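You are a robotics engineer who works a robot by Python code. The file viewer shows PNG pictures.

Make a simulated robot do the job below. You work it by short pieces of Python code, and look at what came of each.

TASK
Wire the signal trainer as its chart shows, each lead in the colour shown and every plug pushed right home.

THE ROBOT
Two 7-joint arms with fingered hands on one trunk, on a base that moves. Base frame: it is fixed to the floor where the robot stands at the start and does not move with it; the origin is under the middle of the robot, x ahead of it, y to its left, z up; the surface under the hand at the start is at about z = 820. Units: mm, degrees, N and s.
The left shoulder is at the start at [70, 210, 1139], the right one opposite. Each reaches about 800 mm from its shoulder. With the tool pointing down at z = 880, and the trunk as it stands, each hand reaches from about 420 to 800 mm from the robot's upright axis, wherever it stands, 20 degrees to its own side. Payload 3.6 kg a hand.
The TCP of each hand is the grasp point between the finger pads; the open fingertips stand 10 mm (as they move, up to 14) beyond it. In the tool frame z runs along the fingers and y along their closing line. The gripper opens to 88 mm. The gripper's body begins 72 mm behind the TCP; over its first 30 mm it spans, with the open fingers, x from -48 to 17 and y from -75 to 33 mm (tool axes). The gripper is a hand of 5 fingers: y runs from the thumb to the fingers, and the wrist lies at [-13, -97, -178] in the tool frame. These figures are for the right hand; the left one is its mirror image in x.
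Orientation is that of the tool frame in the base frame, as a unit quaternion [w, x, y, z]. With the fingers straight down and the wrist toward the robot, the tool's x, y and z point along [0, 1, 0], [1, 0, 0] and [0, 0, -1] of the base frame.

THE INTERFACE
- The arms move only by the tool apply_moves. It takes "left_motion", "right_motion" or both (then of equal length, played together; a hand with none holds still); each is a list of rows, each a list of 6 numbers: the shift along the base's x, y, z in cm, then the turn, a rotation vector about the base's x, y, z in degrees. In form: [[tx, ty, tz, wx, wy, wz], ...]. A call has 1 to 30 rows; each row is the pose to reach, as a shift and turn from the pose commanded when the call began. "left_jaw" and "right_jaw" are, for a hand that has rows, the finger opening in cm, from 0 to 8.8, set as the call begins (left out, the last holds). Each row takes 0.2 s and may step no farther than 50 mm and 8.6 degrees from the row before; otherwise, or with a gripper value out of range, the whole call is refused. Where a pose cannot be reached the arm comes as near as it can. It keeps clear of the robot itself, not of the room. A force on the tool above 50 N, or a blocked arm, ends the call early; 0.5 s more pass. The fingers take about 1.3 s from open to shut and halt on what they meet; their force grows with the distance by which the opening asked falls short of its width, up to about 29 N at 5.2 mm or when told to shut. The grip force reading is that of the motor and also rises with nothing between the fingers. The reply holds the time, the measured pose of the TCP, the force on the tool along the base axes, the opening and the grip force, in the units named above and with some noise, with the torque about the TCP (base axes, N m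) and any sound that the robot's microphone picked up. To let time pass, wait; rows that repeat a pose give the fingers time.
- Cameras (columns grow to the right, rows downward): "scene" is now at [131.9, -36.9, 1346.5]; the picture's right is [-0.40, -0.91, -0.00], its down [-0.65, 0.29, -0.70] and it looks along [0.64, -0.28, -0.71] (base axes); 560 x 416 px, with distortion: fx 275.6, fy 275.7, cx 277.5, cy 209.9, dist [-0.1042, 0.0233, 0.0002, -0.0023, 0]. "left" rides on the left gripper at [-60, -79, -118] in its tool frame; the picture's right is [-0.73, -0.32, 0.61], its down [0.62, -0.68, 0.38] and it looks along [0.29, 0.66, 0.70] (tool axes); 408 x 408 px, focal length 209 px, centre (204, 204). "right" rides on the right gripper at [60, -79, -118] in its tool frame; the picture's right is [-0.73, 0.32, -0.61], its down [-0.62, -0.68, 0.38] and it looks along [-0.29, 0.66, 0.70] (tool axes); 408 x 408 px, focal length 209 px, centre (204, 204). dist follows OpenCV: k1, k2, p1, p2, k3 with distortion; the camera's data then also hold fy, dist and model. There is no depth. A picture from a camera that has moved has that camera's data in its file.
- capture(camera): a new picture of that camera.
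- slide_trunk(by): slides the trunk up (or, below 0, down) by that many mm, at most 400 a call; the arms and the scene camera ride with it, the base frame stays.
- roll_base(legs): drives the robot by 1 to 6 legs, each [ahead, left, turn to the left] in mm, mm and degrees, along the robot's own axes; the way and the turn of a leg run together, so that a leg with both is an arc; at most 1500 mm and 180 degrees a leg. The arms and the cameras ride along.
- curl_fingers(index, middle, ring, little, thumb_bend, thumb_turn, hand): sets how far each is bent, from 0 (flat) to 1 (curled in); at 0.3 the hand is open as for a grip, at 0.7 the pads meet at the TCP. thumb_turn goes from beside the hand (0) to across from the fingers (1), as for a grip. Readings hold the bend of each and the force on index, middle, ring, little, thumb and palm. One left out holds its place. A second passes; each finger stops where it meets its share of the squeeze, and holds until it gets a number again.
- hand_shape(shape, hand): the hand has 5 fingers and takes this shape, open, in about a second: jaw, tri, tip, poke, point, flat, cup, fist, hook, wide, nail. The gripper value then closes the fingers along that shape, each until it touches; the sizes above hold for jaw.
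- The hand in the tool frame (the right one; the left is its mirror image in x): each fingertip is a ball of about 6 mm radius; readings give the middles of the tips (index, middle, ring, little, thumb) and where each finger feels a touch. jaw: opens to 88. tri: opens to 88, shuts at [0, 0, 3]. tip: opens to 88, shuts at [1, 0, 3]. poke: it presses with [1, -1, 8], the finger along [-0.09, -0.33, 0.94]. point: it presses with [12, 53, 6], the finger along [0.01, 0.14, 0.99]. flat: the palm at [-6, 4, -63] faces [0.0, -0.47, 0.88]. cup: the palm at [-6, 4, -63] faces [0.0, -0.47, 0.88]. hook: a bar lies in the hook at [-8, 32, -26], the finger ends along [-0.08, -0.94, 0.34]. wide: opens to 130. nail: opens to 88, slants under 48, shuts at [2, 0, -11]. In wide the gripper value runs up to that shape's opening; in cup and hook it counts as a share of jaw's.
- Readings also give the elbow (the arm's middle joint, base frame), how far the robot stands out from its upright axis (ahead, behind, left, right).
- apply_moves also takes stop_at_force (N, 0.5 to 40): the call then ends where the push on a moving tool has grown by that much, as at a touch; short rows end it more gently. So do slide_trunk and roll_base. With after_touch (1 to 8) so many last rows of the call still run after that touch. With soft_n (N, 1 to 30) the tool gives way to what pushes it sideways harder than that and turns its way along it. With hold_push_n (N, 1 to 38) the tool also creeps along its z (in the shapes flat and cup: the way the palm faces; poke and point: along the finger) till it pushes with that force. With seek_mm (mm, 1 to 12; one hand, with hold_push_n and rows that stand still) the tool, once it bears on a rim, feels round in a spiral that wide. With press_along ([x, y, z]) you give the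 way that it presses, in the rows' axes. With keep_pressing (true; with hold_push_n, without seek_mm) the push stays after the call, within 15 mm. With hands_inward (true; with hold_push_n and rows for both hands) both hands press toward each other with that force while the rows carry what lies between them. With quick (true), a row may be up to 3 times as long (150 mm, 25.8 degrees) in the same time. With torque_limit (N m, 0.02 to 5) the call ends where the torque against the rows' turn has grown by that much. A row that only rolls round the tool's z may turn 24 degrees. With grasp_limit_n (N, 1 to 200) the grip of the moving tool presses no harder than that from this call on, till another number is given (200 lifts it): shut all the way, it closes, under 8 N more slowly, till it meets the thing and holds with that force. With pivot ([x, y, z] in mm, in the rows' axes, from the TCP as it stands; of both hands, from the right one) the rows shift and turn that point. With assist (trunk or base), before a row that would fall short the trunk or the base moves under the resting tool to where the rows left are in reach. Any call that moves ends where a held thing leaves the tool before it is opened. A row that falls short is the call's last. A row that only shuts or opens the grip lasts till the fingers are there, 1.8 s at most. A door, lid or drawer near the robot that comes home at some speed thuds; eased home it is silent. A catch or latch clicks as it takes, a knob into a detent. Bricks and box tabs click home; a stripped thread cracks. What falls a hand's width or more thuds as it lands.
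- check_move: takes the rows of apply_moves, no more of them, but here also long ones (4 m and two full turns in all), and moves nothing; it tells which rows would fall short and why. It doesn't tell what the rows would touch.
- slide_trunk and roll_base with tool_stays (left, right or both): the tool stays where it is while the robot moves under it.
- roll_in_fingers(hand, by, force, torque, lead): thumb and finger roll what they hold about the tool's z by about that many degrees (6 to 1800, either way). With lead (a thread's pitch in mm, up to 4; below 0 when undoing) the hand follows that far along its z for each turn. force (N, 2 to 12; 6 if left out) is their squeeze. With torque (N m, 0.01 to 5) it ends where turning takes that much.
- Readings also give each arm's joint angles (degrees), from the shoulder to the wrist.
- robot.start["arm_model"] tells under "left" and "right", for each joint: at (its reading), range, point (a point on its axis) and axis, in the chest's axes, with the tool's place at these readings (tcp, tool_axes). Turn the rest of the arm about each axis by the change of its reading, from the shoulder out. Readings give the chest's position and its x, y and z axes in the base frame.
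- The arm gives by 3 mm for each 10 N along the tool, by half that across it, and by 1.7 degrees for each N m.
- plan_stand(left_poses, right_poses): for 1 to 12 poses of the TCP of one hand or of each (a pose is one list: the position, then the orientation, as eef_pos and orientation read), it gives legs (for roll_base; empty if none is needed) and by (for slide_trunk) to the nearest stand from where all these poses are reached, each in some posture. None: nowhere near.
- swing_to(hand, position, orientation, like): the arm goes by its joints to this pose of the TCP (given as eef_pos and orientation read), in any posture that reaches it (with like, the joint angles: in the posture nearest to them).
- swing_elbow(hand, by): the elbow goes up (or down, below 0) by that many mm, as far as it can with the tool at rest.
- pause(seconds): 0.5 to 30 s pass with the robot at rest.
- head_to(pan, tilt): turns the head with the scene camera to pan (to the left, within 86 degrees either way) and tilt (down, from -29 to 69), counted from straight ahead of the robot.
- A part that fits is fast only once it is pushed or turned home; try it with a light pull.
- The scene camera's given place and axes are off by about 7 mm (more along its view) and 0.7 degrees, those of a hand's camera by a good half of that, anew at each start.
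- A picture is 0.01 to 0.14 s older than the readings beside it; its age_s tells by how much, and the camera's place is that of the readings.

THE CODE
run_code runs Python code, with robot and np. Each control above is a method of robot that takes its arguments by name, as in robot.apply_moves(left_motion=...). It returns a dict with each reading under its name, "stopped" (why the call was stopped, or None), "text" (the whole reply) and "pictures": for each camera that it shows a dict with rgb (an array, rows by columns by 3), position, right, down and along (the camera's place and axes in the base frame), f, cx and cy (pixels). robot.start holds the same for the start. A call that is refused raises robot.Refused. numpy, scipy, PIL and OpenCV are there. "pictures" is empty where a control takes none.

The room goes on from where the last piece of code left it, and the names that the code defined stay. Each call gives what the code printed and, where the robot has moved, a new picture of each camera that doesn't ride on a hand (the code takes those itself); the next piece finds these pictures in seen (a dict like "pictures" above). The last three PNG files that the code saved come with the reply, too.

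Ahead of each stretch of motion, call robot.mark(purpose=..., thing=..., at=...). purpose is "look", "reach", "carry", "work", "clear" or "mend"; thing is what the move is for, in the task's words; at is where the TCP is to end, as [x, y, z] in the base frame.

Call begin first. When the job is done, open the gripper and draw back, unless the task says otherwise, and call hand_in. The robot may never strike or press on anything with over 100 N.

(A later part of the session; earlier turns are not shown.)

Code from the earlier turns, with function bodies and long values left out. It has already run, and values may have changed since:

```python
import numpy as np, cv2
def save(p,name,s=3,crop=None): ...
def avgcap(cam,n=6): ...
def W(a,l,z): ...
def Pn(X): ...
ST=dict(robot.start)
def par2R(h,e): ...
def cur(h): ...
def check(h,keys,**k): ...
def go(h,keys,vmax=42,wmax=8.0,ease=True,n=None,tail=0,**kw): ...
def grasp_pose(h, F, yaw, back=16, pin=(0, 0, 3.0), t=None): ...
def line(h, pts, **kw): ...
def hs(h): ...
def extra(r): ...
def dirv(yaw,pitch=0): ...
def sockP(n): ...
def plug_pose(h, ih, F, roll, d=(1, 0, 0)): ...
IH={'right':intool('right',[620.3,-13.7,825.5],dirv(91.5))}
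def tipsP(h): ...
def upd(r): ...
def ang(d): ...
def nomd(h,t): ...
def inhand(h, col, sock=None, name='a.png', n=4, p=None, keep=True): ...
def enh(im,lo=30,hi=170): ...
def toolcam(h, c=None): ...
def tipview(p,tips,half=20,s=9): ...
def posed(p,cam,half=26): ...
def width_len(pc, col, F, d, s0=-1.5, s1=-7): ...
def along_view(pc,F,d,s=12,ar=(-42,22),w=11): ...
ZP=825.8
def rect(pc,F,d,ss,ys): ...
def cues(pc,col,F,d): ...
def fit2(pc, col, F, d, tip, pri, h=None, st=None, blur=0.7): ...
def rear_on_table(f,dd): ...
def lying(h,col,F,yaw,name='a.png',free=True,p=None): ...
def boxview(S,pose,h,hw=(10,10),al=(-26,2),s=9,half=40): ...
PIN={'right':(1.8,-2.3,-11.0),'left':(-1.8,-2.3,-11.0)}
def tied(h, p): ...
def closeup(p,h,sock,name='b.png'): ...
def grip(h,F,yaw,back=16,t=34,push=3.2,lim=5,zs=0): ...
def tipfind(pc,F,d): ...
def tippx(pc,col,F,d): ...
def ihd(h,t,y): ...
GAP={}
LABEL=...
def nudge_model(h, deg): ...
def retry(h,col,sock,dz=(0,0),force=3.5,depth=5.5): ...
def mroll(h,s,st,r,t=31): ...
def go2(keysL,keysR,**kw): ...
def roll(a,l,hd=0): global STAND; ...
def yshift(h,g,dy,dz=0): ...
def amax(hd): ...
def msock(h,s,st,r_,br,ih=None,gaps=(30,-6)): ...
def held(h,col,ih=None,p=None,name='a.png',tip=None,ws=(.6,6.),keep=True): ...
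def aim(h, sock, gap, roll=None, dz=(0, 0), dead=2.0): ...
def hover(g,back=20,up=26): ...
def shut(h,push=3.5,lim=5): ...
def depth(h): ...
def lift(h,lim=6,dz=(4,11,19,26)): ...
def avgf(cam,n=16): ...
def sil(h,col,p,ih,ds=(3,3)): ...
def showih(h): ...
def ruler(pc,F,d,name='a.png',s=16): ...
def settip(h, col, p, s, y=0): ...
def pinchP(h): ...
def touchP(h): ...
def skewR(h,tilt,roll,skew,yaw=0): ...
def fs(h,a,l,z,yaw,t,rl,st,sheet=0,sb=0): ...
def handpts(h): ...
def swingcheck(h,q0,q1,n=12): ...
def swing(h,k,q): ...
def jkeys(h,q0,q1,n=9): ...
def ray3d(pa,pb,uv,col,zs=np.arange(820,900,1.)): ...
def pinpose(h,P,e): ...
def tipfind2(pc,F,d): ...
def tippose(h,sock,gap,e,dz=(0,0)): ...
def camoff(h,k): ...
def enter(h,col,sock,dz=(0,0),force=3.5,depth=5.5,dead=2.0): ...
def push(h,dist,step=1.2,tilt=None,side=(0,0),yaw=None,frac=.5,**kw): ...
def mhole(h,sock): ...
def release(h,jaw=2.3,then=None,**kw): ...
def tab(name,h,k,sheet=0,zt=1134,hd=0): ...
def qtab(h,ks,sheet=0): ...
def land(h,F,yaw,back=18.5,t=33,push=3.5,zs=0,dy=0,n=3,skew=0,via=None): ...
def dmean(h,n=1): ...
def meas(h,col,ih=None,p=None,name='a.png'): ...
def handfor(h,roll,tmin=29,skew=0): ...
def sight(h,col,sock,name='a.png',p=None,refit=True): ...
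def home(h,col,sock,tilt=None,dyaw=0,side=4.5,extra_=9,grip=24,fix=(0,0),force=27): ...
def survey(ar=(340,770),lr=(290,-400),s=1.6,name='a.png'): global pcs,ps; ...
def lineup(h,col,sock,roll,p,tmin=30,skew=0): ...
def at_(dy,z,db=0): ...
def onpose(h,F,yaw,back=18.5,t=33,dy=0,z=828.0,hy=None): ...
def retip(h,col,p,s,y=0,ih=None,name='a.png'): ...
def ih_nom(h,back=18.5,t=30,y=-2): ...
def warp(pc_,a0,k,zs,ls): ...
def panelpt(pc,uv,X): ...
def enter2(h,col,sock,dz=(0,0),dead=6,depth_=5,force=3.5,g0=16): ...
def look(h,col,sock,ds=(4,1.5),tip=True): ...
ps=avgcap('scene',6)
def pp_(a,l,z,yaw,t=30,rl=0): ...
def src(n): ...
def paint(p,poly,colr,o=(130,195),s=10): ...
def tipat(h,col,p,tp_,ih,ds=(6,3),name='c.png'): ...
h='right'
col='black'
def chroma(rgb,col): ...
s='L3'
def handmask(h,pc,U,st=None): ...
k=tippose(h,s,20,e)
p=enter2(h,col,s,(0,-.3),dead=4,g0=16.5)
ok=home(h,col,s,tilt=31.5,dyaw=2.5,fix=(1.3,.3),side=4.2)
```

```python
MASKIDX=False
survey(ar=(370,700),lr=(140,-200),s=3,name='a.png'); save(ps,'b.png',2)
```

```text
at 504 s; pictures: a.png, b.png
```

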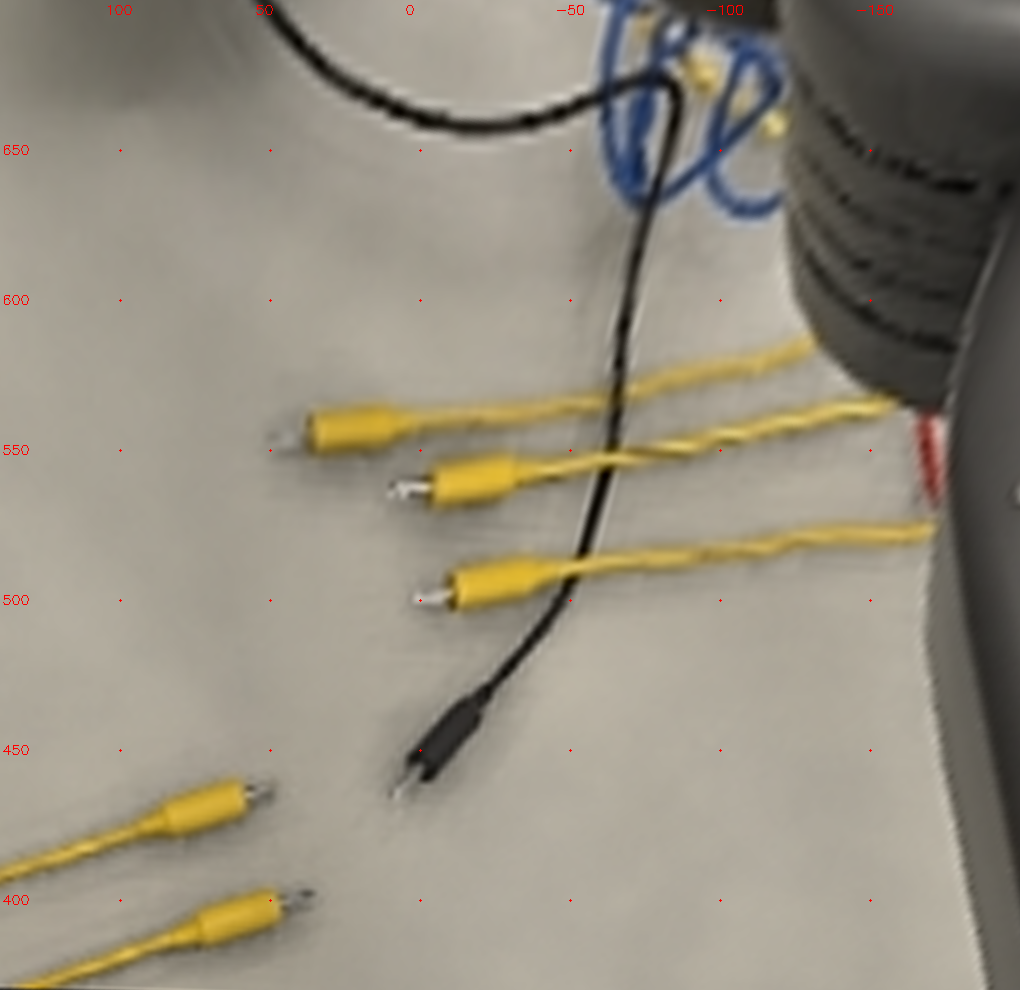

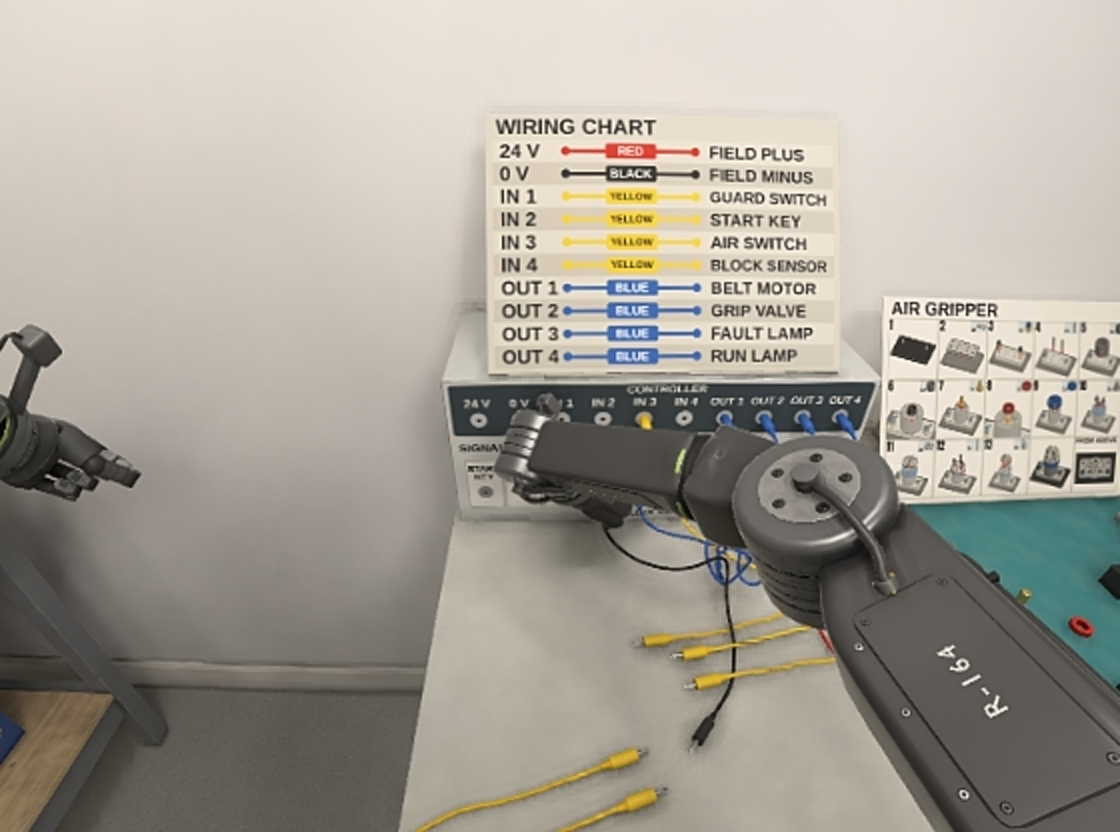

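```python
col='yellow'; F,yw=np.array([503,-11.,ZP]),99
g=grasp_pose(h,[F[0],F[1],828.6],yw,back=19.5,pin=PIN[h],t=33); hv=hover(g,20,42); print(hv.round())
keys=[[640,60,925,15,32,8],[550,5,920,65,33,3],hv]
qtab(h,keys+[g]); r=check(h,[cur(h)+[-24,5,30,0,0,0]]+keys)
if 'every row' in r['text']:
    r=release(h,jaw=2.1,then=keys)
    robot.mark(purpose='reach',thing='yellow lead for BLOCK SENSOR, first plug',at=list(W(*g[:3])))
    if np.linalg.norm(cur(h)[:3]-hv[:3])>5: go(h,[hv])
    p=avgcap(h,5); save(p,'b.png',2.4)
    F,yw=lying(h,col,F,yw,p=p,free=False)
```

```text
[511. -45. 860.  99.  33.   0.]
[640  60 925  15  32   8] 11 [ 118.   10. -136.  100. -106.   67.    0.]
[550   5 920  65  33   3] 14 [ 110.   54. -129.  130. -147.   52.  -42.]
[511. -45. 860.  99.  33.   0.] 24 [  88.   74. -115.  120. -114.   20. -121.]
[508. -25. 818.  99.  33.   0.] 26 [  74.   69. -108.  118. -132.   18. -107.]
16 rows: every row is in reach
right fingertips at the last pose, as now bent (base frame): [[493.0, -185.0, 869.0], [480.0, -213.0, 896.0], [476.0, -228.0, 894.0], [475.0, -238.0, 892.0], [475.0, -188.0, 870.0]]
right at [738.8  73.7 864.6  -4.2  31.7   9.7] F [3.1 0.9 2.3] w 3.4 grip 24.3 q [91, -1, -119, 53, -110, 80, -12] t 505.2
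right at [510.3 -46.  859.7  98.7  32.7   0.3] F [ 0.1 -0.5  0.3] w 22.6 grip 0.1 q [111, 68, -143, 121, -134, 12, -96] t 511.1
flat fit [502.7 -10.2 825.8] [101.2  -0. ] 0.071 -0.14
at 511 s; pictures: scene, b.png, a.png
```

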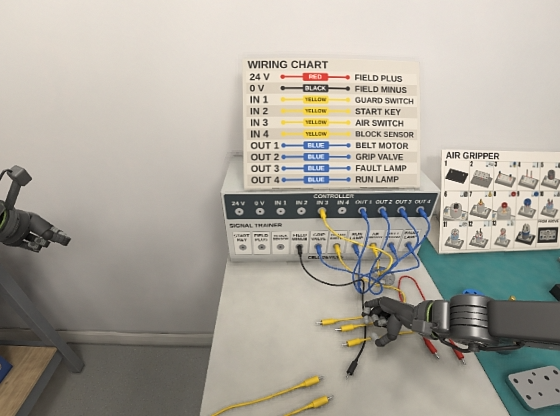

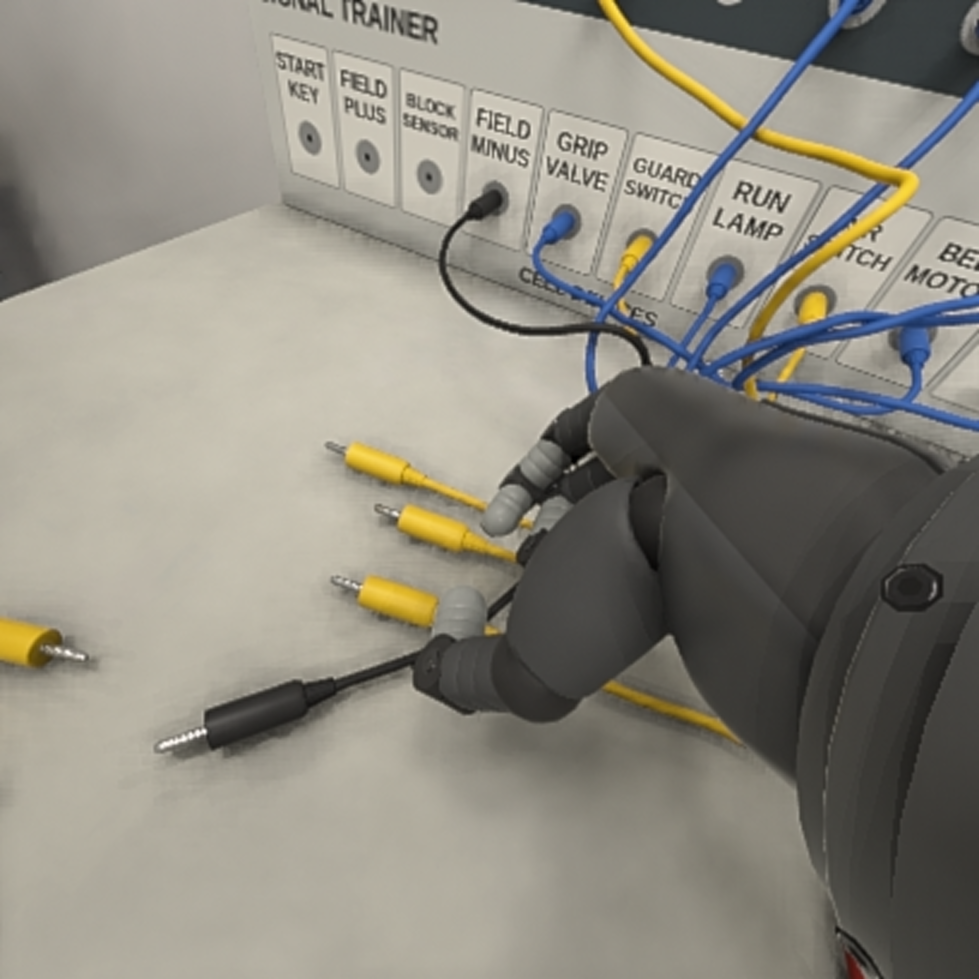

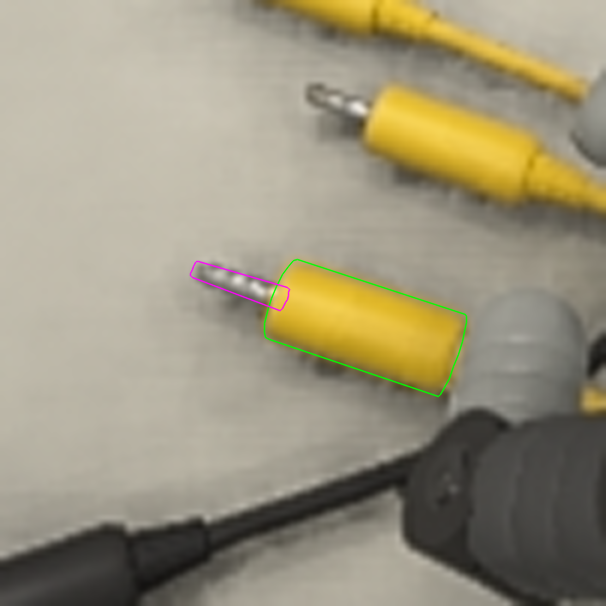

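```python
s='L2'
zb=land(h,F,yw,back=19,skew=1); print(zb)
if zb<828.8:
    shut(h); robot.mark(purpose='carry',thing='yellow plug to BLOCK SENSOR',at=list(W(*(sockP(s)-[45,0,0])))); lift(h,lim=6,dz=(4,11,18))
    ih=ih_nom(h,19,32,-2); p=meas(h,col,ih=ih); save(p,'b.png',2.4)
else:
    p=avgcap(h,5); save(p,'b.png',2.4)
```

```text
right at [506.6 -25.2 823.6 100.2  33.1   1.9] F [-3.7 -0.8 10.4] w 20.7 grip 0.0 q [92, 66, -127, 118, -134, 14, -99] t 513.1
right at [505.4 -24.3 820.9 100.4  33.3   2.7] F [-0.3 -0.4 -0.7] w 23.3 grip 0.2 q [93, 66, -128, 118, -133, 14, -99] t 514.4
  tips [1.8, 17.4, -10.4] [2.1, -18.4, -10.9] ff [0.0, 0.0, 0.0, 0.1, 0.1, 0.0] touch None M [ 0.01  0.01 -0.01]
  ballsP [array([523.7, -25.2, 829.7]), array([488.6, -31.7, 832. ])] touchP []
832.0314838640023
at 515 s; pictures: scene, b.png
```

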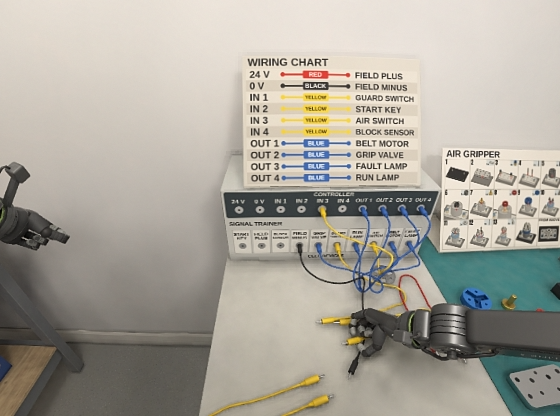

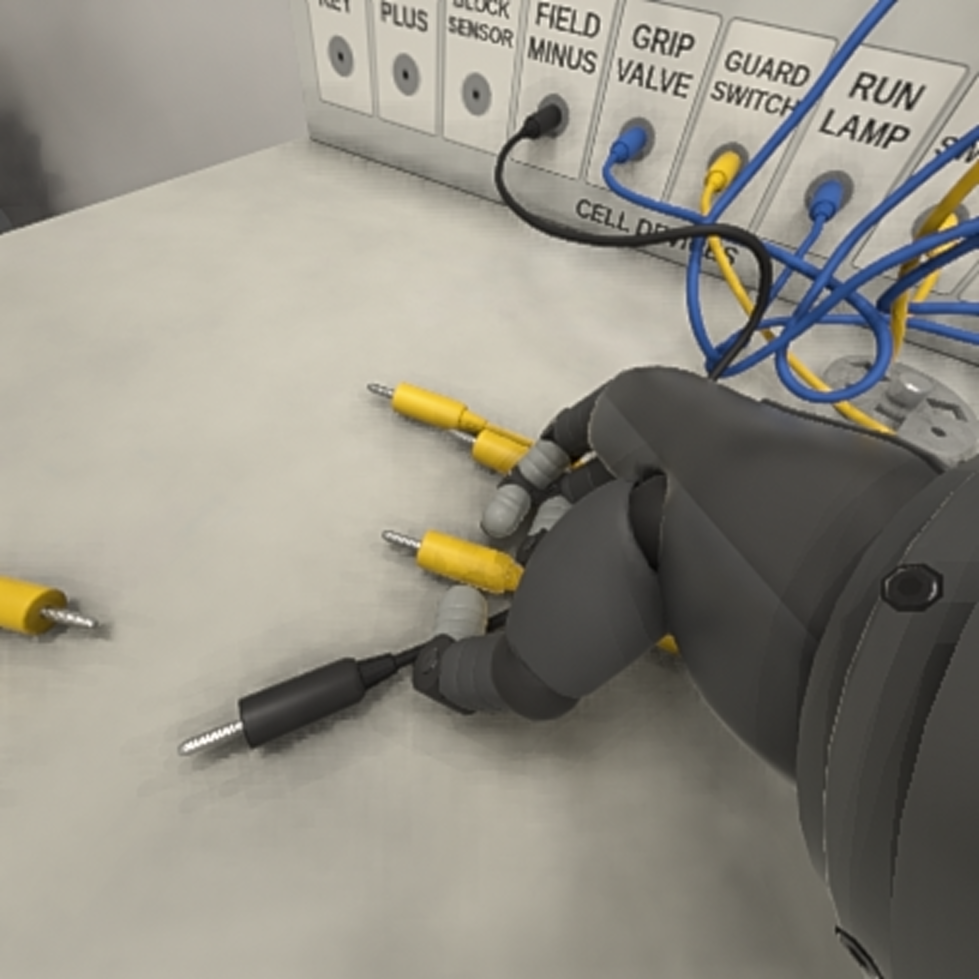

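```python
F,yw=lying(h,col,F,yw,p=p,free=False)
v=pinchP(h)[:2]-F[:2]; print('back',-(v@dirv(yw)[:2]),'lat',v@dirv(yw-90)[:2])
zb=land(h,F,yw,back=19,skew=1,n=3); print(zb)
if zb<828.8:
    shut(h); robot.mark(purpose='carry',thing='yellow plug to BLOCK SENSOR',at=list(W(*(sockP(s)-[45,0,0])))); lift(h,lim=6,dz=(4,11,18))
    ih=ih_nom(h,19,32,-2); p=meas(h,col,ih=ih); save(p,'b.png',2.4)
else:
    p=avgcap(h,5); save(p,'b.png',2.4)
```

```text
flat fit [503.2 -11.6 825.8] [102.1  -0. ] 0.102 0.03
back 17.092872155891897 lat -0.6145401937646792
right at [509.1 -25.1 820.3 100.8  32.7   0.5] F [-0.  -0.2  0.7] w 21.7 grip 0.1 q [90, 66, -125, 118, -137, 14, -99] t 516.0
right at [509.  -24.8 819.8 100.8  32.7   0.5] F [-1.6 -1.   4. ] w 21.0 grip 0.0 q [90, 66, -125, 118, -137, 14, -98] t 516.8
  tips [1.8, 17.4, -10.4] [2.1, -16.8, -11.2] ff [0.1, 0.0, 0.1, 0.0, 0.0, 0.1] touch None M [-0.09  0.01 -0.02]
  ballsP [array([526.9, -25.5, 829.4]), array([493.4, -32.1, 830.5])] touchP []
830.519466321171
at 517 s; pictures: scene, a.png, b.png
```

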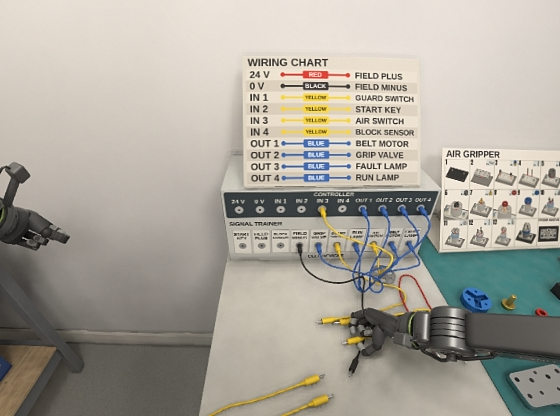

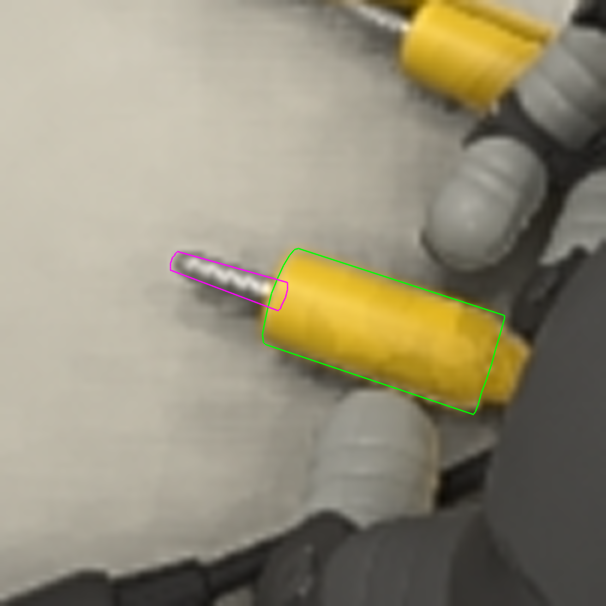

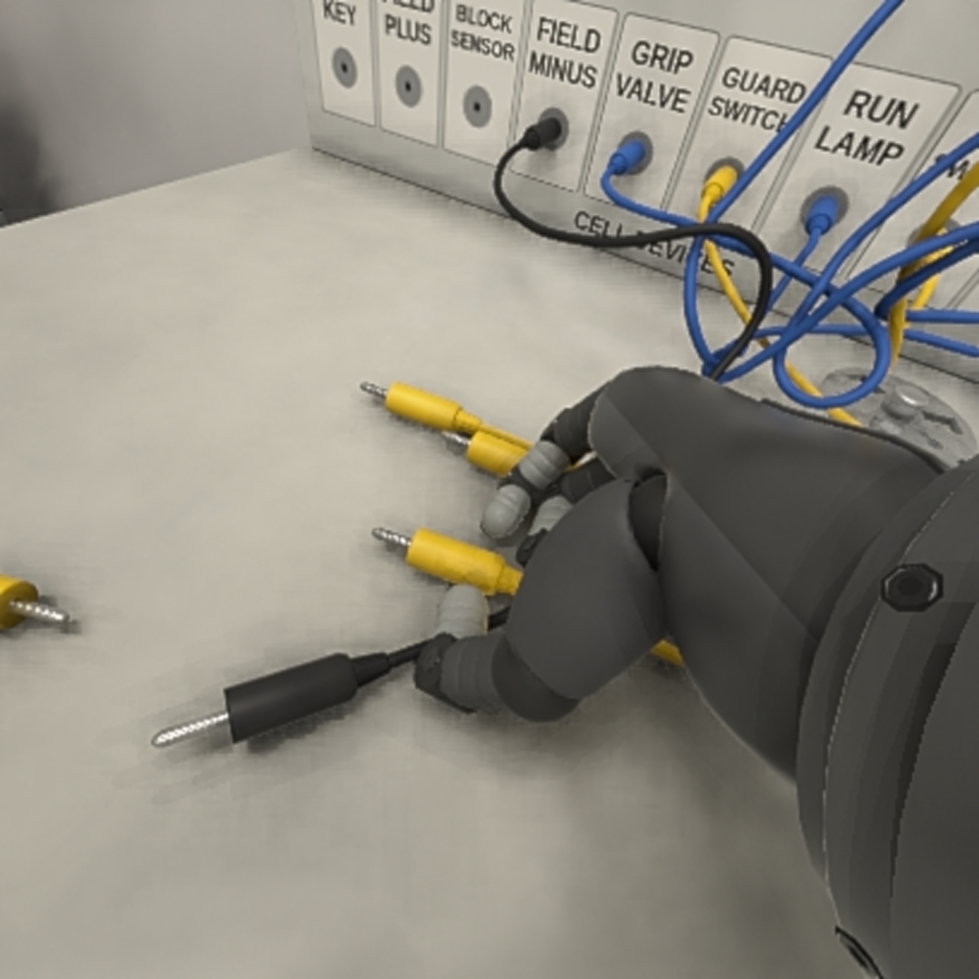

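```python
F,yw=lying(h,col,F,yw,p=p,free=False,name=None)
g=onpose(h,F,yw,back=19,t=37,z=828.3,hy=yw-1); c=cur(h); print(g.round(1))
r=line(h,[c+(g-c)*u for u in(.4,.8,1,1)],jaw=1.7,hold_push_n=4,press_along=[0,0,-1]); hs(h); tipsP(h)
T=np.array(ST[h+'_fingertips']); c=cur(h); zb=max((c[:3]+Pn(par2R(h,c[3:])@T[i]))[2] for i in(0,4)); print(zb)
if zb<828.9:
    shut(h); robot.mark(purpose='carry',thing='yellow plug to BLOCK SENSOR',at=list(W(*(sockP(s)-[45,0,0])))); lift(h,lim=6,dz=(4,11,18))
    ih=ih_nom(h,19,35,-2); p=meas(h,col,ih=ih); save(p,'b.png',2.4)
else:
    p=avgcap(h,5); save(p,'b.png',2.4)
```

```text
flat fit [505.5 -10.6 825.8] [100.6  -0. ] 0.102 0.09
[509.7 -24.1 818.5  99.6  37.   -0. ]
right at [510.6 -24.5 819.7 100.1  36.7  -0.5] F [0.3 1.  5.6] w 16.5 grip 0.0 q [86, 67, -122, 116, -138, 10, -97] t 517.9
  tips [1.9, 14.8, -10.0] [2.3, -15.2, -11.1] ff [0.0, 0.0, 0.0, 0.1, 0.0, 0.1] touch None M [-0.18 -0.1  -0.01]
  ballsP [array([525.8, -26.3, 829. ]), array([496.4, -31.9, 829.8])] touchP []
829.8465206466354
at 518 s; pictures: scene, b.png
```

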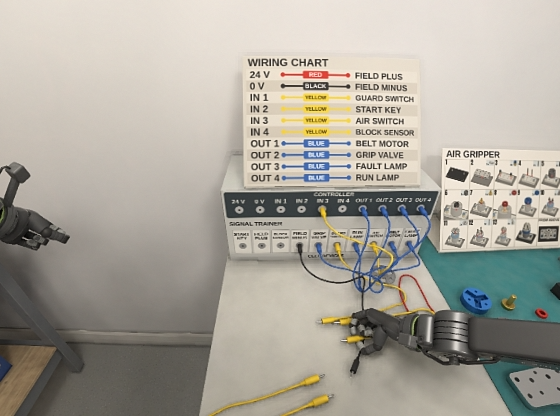

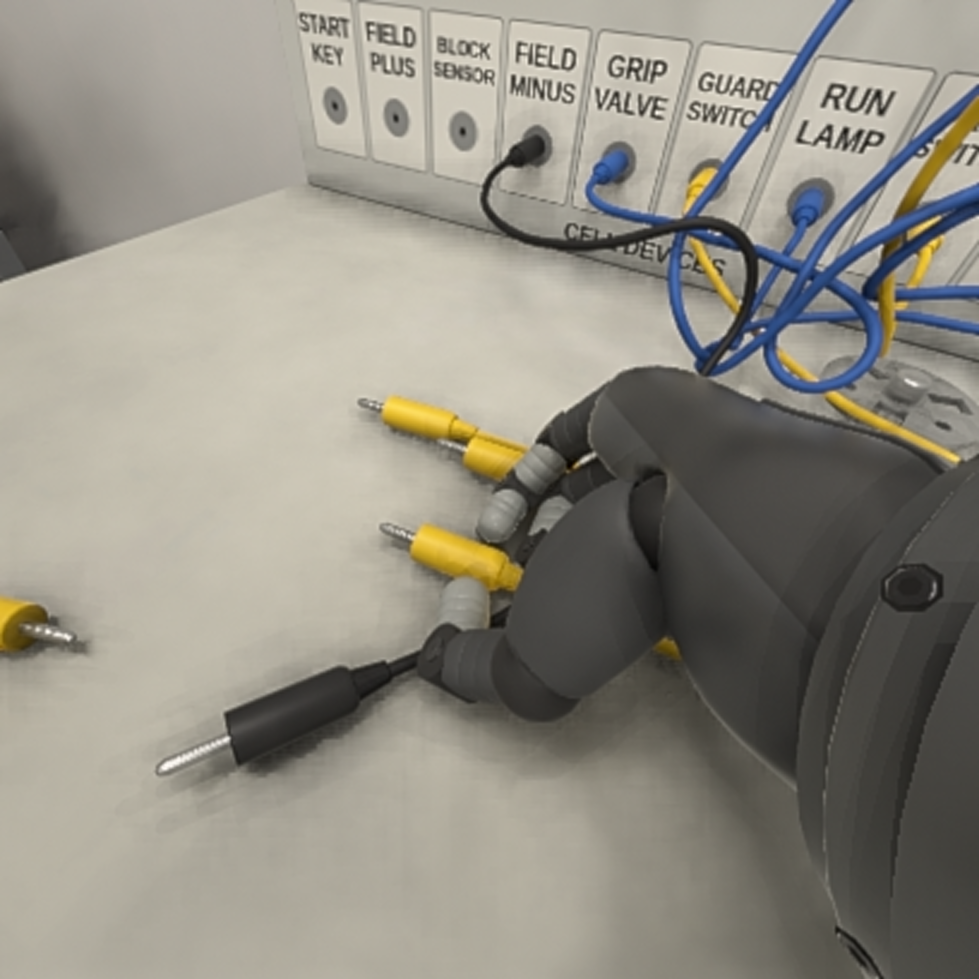

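```python
F,yw=lying(h,col,F,yw,p=p,free=False,name=None)
g=onpose(h,F,yw,back=18.5,t=29.5,z=828.0,hy=yw-1); c=cur(h); print(g.round(1))
r=line(h,[c+(g-c)*u for u in(.3,.65,.9,1,1)],hold_push_n=3.5,press_along=[0,0,-1]); hs(h); tipsP(h)
T=np.array(ST[h+'_fingertips']); c=cur(h); zb=max((c[:3]+Pn(par2R(h,c[3:])@T[i]))[2] for i in(0,4)); print(zb)
if zb<829:
    shut(h); robot.mark(purpose='carry',thing='yellow plug to BLOCK SENSOR',at=list(W(*(sockP(s)-[45,0,0])))); lift(h,lim=6,dz=(4,11,18))
    ih=ih_nom(h,18.5,29,-2); p=meas(h,col,ih=ih); save(p,'b.png',2.4)
else:
    p=avgcap(h,5); save(p,'b.png',2.4)
```

```text
flat fit [509.5 -12.1 825.8] [96.7 -0. ] 0.118 0.08
[513.4 -26.9 817.8  95.7  29.5  -0.7]
right at [513.3 -26.8 817.2  95.4  30.2  -0.4] F [-0.7 -0.2  3.2] w 17.2 grip 0.0 q [79, 68, -112, 120, -148, 23, -90] t 520.3
  tips [1.9, 14.8, -10.0] [2.2, -15.8, -10.5] ff [0.1, 0.0, 0.0, 0.1, 0.1, 0.0] touch None M [ 0.03  0.03 -0.01]
  ballsP [array([528.3, -28.8, 826.9]), array([497.8, -31.6, 827.3])] touchP []
827.2800111796759
right at [513.  -27.6 816.3  95.5  30.3  -0.6] F [-0.5  0.2  4.1] w 6.8 grip 5.3 q [79, 68, -112, 120, -148, 23, -90] t 522.4
  tips [3.8, 7.3, -9.9] [3.2, -12.9, -12.5] ff [6.0, 0.1, 0.0, 0.0, 4.9, 0.0] touch [[2.1, 5.2, -9.9], None, None, None, [3.0, -8.3, -13.3]] M [-0.06  0.03  0.04]
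  ballsP [array([520.3, -28.6, 826.8]), array([500.4, -32.3, 828.6])] touchP [array([518.4, -30.2, 826. ]), array([505. , -32.5, 829.2])]
right at [512.2 -26.  832.8  95.5  30.3  -0.6] F [-0.4  0.4  0.8] w 5.2 grip 5.8 q [82, 69, -113, 122, -144, 25, -92] t 523.4
  tips [3.8, 7.3, -9.9] [2.3, -12.2, -11.7] ff [6.0, 0.0, 0.0, 0.0, 5.9, 0.0] touch [[3.1, 4.6, -10.2], None, None, None, [1.8, -8.9, -12.9]] M [ 0.06 -0.03  0.03]
  shallow by -0.3
tip reads 14.1; in tool [18.9 -2.8  0.9] tilt 31.2 yaw -1.8 back 19.6 axis-pinch [-0.9  0.3  1.6] th 11.6
at 523 s; pictures: scene, a.png, b.png
```

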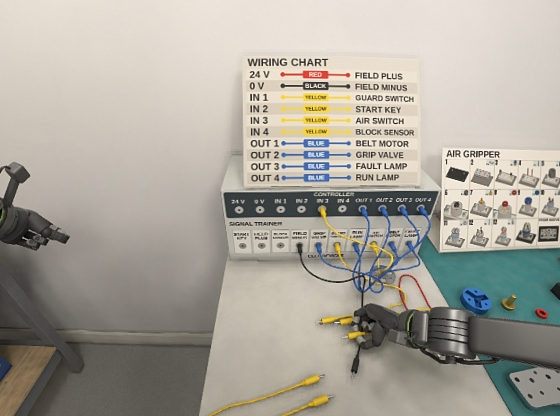

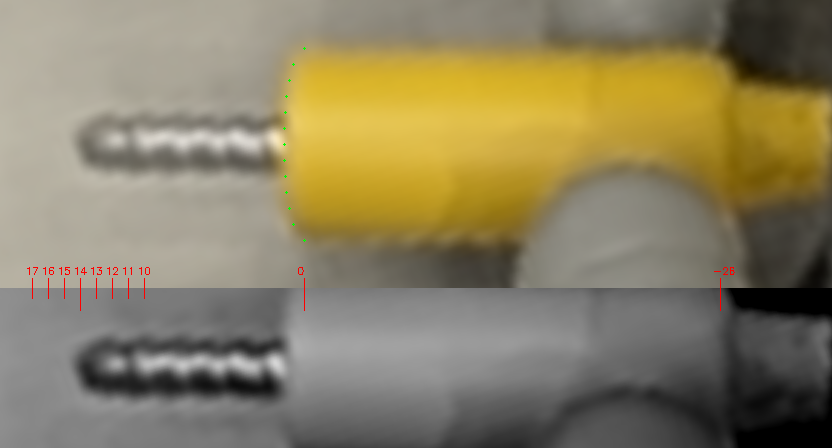

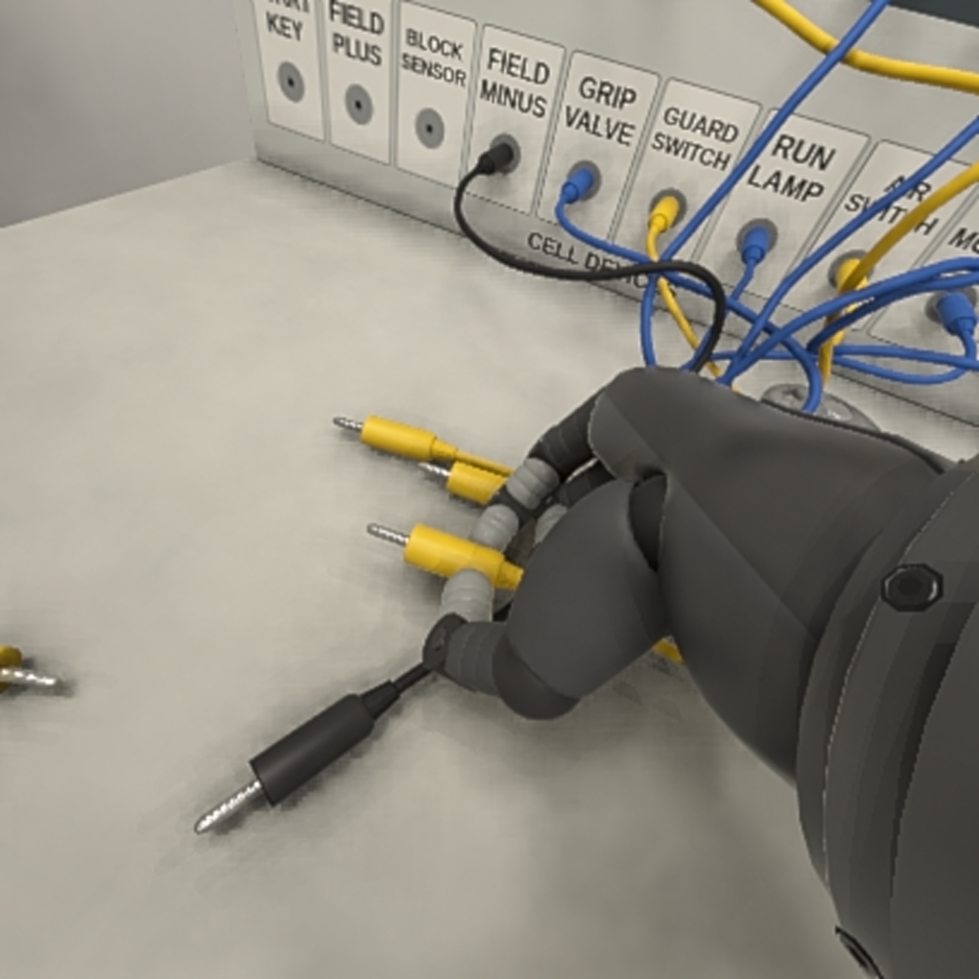

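```python
ih=IH[h]; pre0=plug_pose(h,ih,sockP(s)-[42,0,-2],14); print(pre0.round(1))
keys=[[522,0,875,80,31,3],[570,85,900,35,31,9],[640,pre0[1]-1,882,5,31,14],pre0]
qtab(h,keys); r=check(h,keys,vmax=32)
if 'every row' in r['text']:
    r=go(h,keys,jaw=0,grasp_limit_n=20,vmax=32); hs(h); extra(r); print(depth(h))
    p=meas(h,col,ih=ih); save(p,'b.png',2.4)
```

```text
[694.8 123.4 866.7  -1.9  30.8  13.9]
[522   0 875  80  31   3] 14 [  90.   64. -114.  130. -148.   44.  -67.]
[570  85 900  35  31   9] 14 [ 115.   17. -133.  119. -124.   67.   -0.]
[640. 122. 882.   5.  31.  14.] 12 [ 109.   -1. -133.   87.  -98.   69.    7.]
[695. 123. 867.  -2.  31.  14.] 11 [ 102.   -7. -136.   65.  -91.   69.   -2.]
15 rows: every row is in reach
right fingertips at the last pose, as now bent (base frame): [[698.0, -77.0, 875.0], [672.0, -67.0, 904.0], [658.0, -60.0, 903.0], [648.0, -56.0, 903.0], [702.0, -59.0, 881.0]]
right at [695.7 120.8 866.6  -2.2  30.4  13.9] F [ 0.   0.  -0.2] w 4.1 grip 20.0 q [95, -1, -120, 65, -106, 80, -3] t 527.7
  tips [3.8, 7.3, -9.9] [1.9, -10.1, -11.9] ff [18.9, 0.1, 0.0, 0.0, 18.6, 0.0] touch [[2.8, 3.9, -10.0], None, None, None, [2.9, -7.5, -11.6]] M [-0.06 -0.01  0.01]
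0.1
tip reads 8.1; in tool [14.2  4.5  9.9] tilt 54.4 yaw 13.3 back 24.2 axis-pinch [-2.4  0.3  1.6] th 38.4
at 528 s; pictures: scene, a.png, b.png
```

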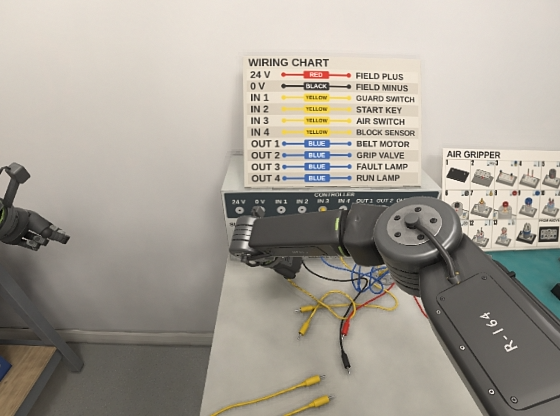

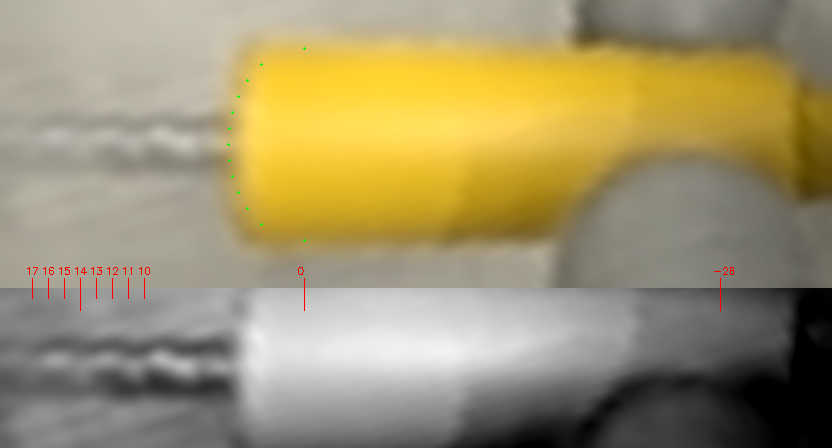

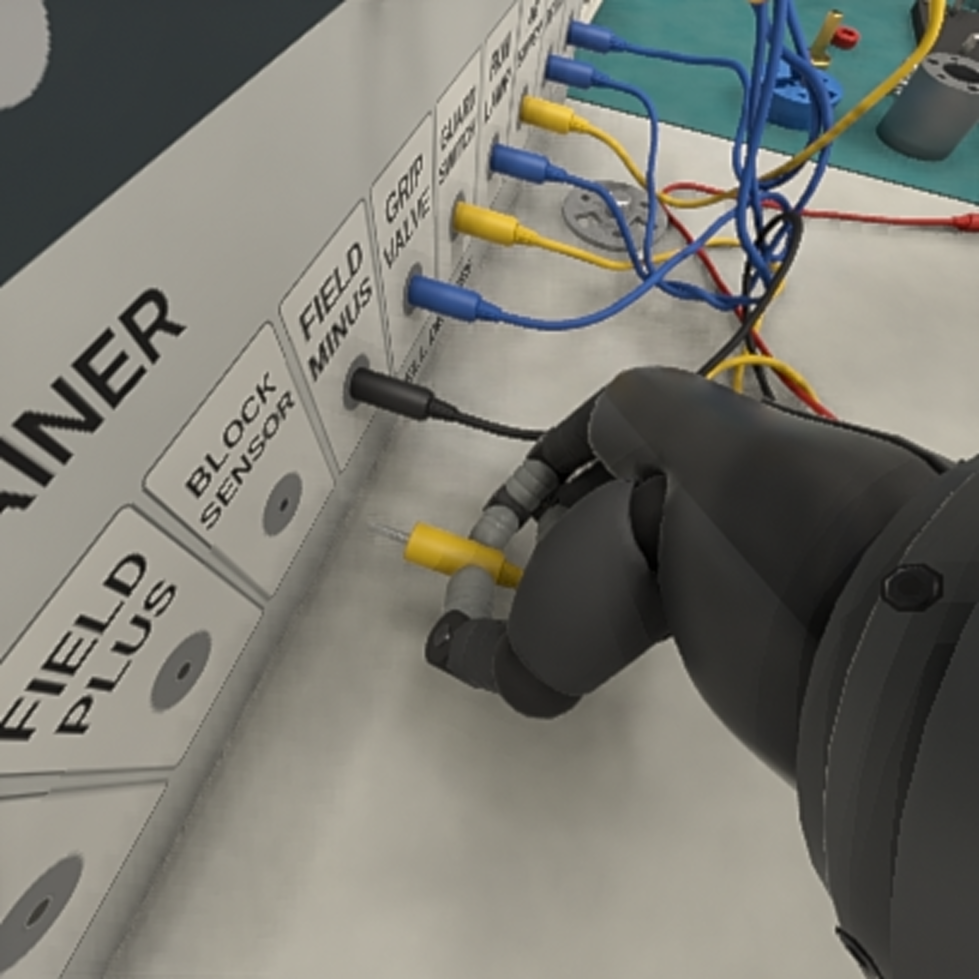

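```python
pc,F_,d_=sil(h,col,p,ih,ds=(3,1.5)); showih(h); ruler(pc,F_,d_,'a.png'); _=sight(h,col,s,p=p,refit=False,name=None)
survey(ar=(370,720),lr=(200,-290),s=2.2,name='b.png')
```

```text
in tool [18.6 -1.5  1.7] tilt 31.5 yaw -1.2 back 20.1 axis-pinch [-1.3  0.3  2.1] th 12.1
sockets ['L1', 'L2'] off [-0.  -1.5 -0.2] dir [-0.7 -0.8]
   tip-socket [-26.9  -2.4   0.7]  face-socket [-40.9  -2.2   0.9] camera off panel 70
at 528 s; pictures: a.png, b.png
```

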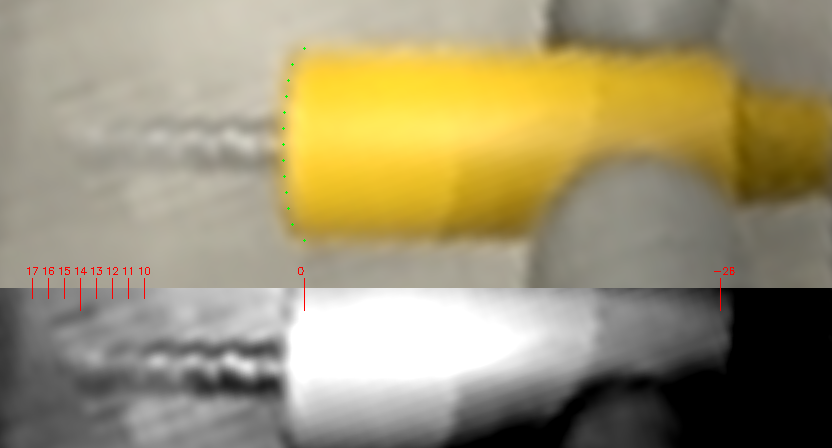

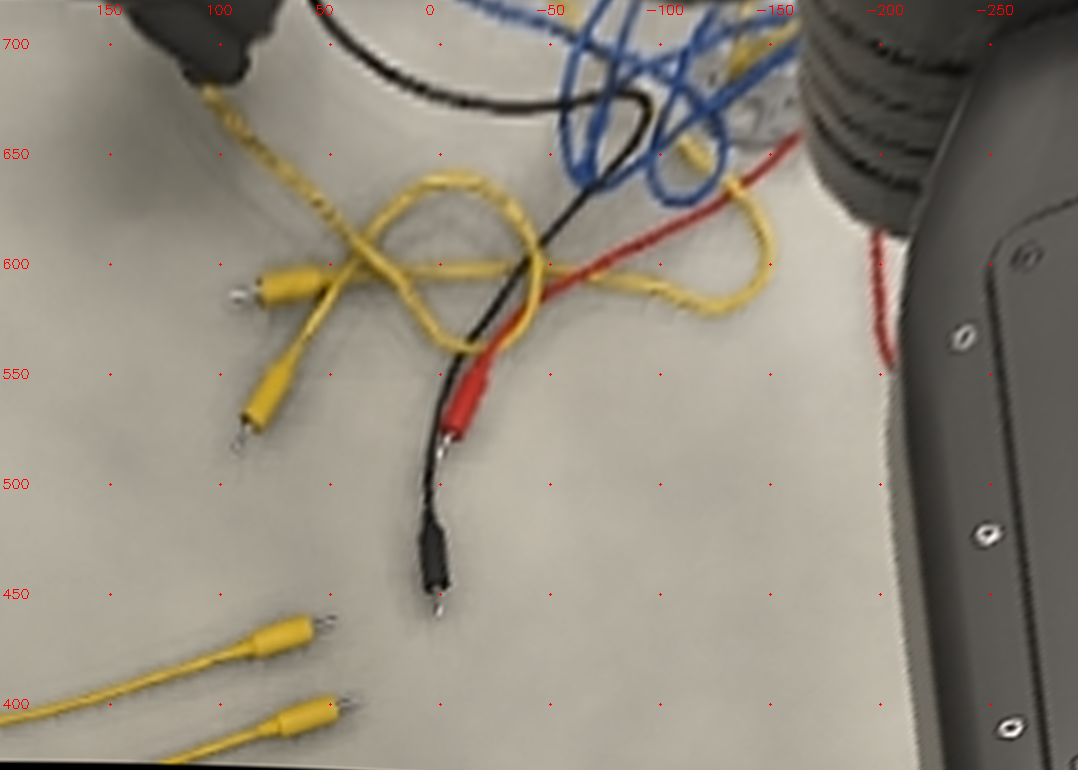

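```python
settip(h,col,p,14.2,.2)
e=handfor(h,14,30,0); k=tippose(h,s,20,e); print(k.round(1),ang(par2R(h,e)@IH[h][1]),'camera off %.0f'%camoff(h,tippose(h,s,10,e)))
r=go(h,[k],vmax=9); hs(h); p=look(h,col,s)
```

```text
in tool [18.8 -1.6  1.7] tilt 31.8 yaw -1.6 back 20.2 axis-pinch [-1.2  0.3  2. ] th 12.3
[716.6 122.8 865.3  -1.6  31.4  14. ] [-0. -0.] camera off 36
right at [716.4 123.8 865.9  -1.6  31.6  14.2] F [ 0.1 -0.2 -0.2] w 4.1 grip 19.7 q [92, -2, -117, 58, -109, 80, -8] t 528.9
  tips [3.8, 7.3, -9.9] [1.9, -10.1, -11.9] ff [18.9, 0.0, 0.0, 0.0, 18.6, 0.0] touch [[3.0, 3.6, -9.8], None, None, None, [3.2, -6.9, -11.0]] M [-0.01 -0.    0.01]
in tool [18.6 -1.3  1.9] tilt 32.0 yaw -0.7 back 20.2 axis-pinch [-1.3  0.3  2.2] th 12.9
sockets ['L1', 'L2'] off [-0.3 -0.6  0.3] dir [-0.9 -0.2]
   tip-socket [-6.  -0.4 -0.3]  face-socket [-20.   -0.1  -0.2] camera off panel 52
pinch-axis [-40.1  -0.2   2.4] depth 0.3 tip reads 21.1
at 529 s; pictures: scene, a.png, c.png, b.png
```

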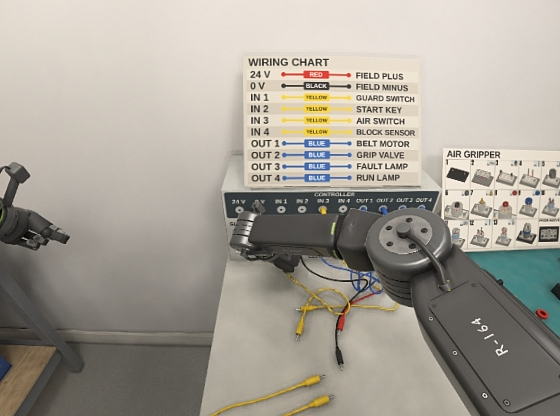

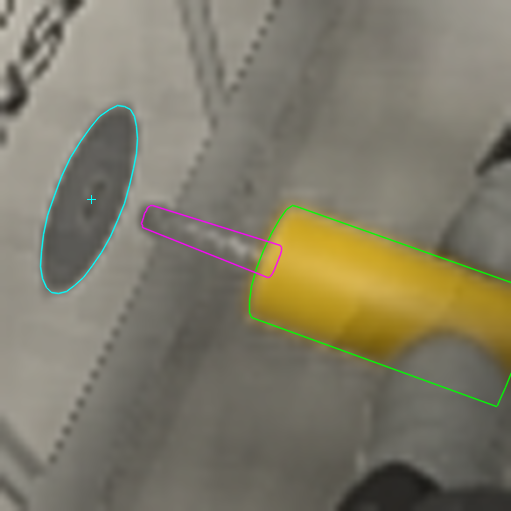

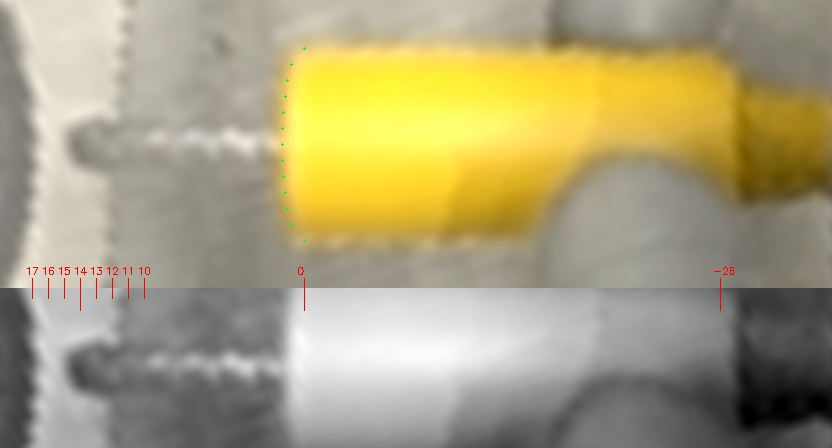

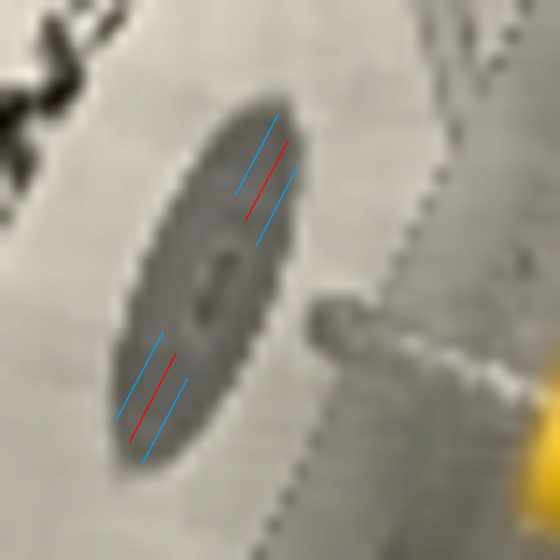

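```python
settip(h,col,p,14.8,.1); _=sight(h,col,s,p=p,refit=False,name=None)
robot.mark(purpose='work',thing='yellow plug into '+LABEL[s],at=list(W(*aim(h,s,0)[:3])))
p=enter2(h,col,s,(0,0),dead=4,g0=16.5)
if GAP[h][0]>-11.6 and abs(GAP[h][1])<2 and abs(GAP[h][2])<2.2:
    ok=home(h,col,s,tilt=31.5,dyaw=-1,fix=(0,0)); print(ok)
```

```text
in tool [19.3 -2.   1.3] tilt 29.9 yaw -2.4 back 20.3 axis-pinch [-1.2  0.3  2.1] th 10.3
sockets ['L1', 'L2'] off [-0.3 -0.6  0.3] dir [0.3 2.3]
   tip-socket [-5.7  0.3  1.3]  face-socket [-19.7   0.2   0.8] camera off panel 52
right at [727.3 123.5 863.2  -1.5  31.5  14.1] F [-2.5 -0.6 -0.7] w 3.8 grip 20.2 q [88, -3, -113, 53, -113, 80, -11] t 531.2
  tips [3.8, 7.3, -9.9] [1.9, -10.1, -11.9] ff [18.5, 0.0, 0.0, 0.0, 18.0, 0.1] touch [[2.7, 4.2, -9.9], None, None, None, [2.9, -8.4, -11.1]] M [ 0.01 -0.01  0.  ]
in tool [18.8 -1.9  1. ] tilt 30.3 yaw -2.3 back 19.8 axis-pinch [-1.1  0.3  1.9] th 10.5
sockets ['L1', 'L2'] off [ 0.8 -0.5 -1.4] dir [0.5 1.7]
   tip-socket [ 3.5 -0.2  0.3]  face-socket [-10.5  -0.3  -0.1] camera off panel 42
pinch-axis [-30.4  -0.7   1.5] depth 0.4
right at [741.7 126.7 866.2  -2.5  31.4  14.1] F [-19.2  -7.5  -0.6] w 4.9 grip 24.5 q [85, -8, -110, 41, -115, 80, -17] t 534.2
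  tips [3.2, 8.8, -10.0] [-0.3, -9.1, -13.2] ff [28.9, 0.1, 0.0, 0.0, 21.1, 0.0] touch [[3.1, 5.5, -9.1], None, None, None, [-0.3, -4.7, -13.6]] M [ 0.04 -0.19 -0.11]
  > heard: snap
M at hole [ -8. -72.  56.]
moved in hand [-3.1  1.4 -3.5] 0.0 deg sockets ['L1'] off [ 0.8 -0.5 -1.4] dir [-0.5  1.7]
   tip-socket [13.3  1.   4.3]  face-socket [-0.7  1.2  3.9] camera off panel 27
pinch-axis [-17.5   1.5   4. ] 0.2
True
at 534 s; pictures: scene, a.png, b.png
```

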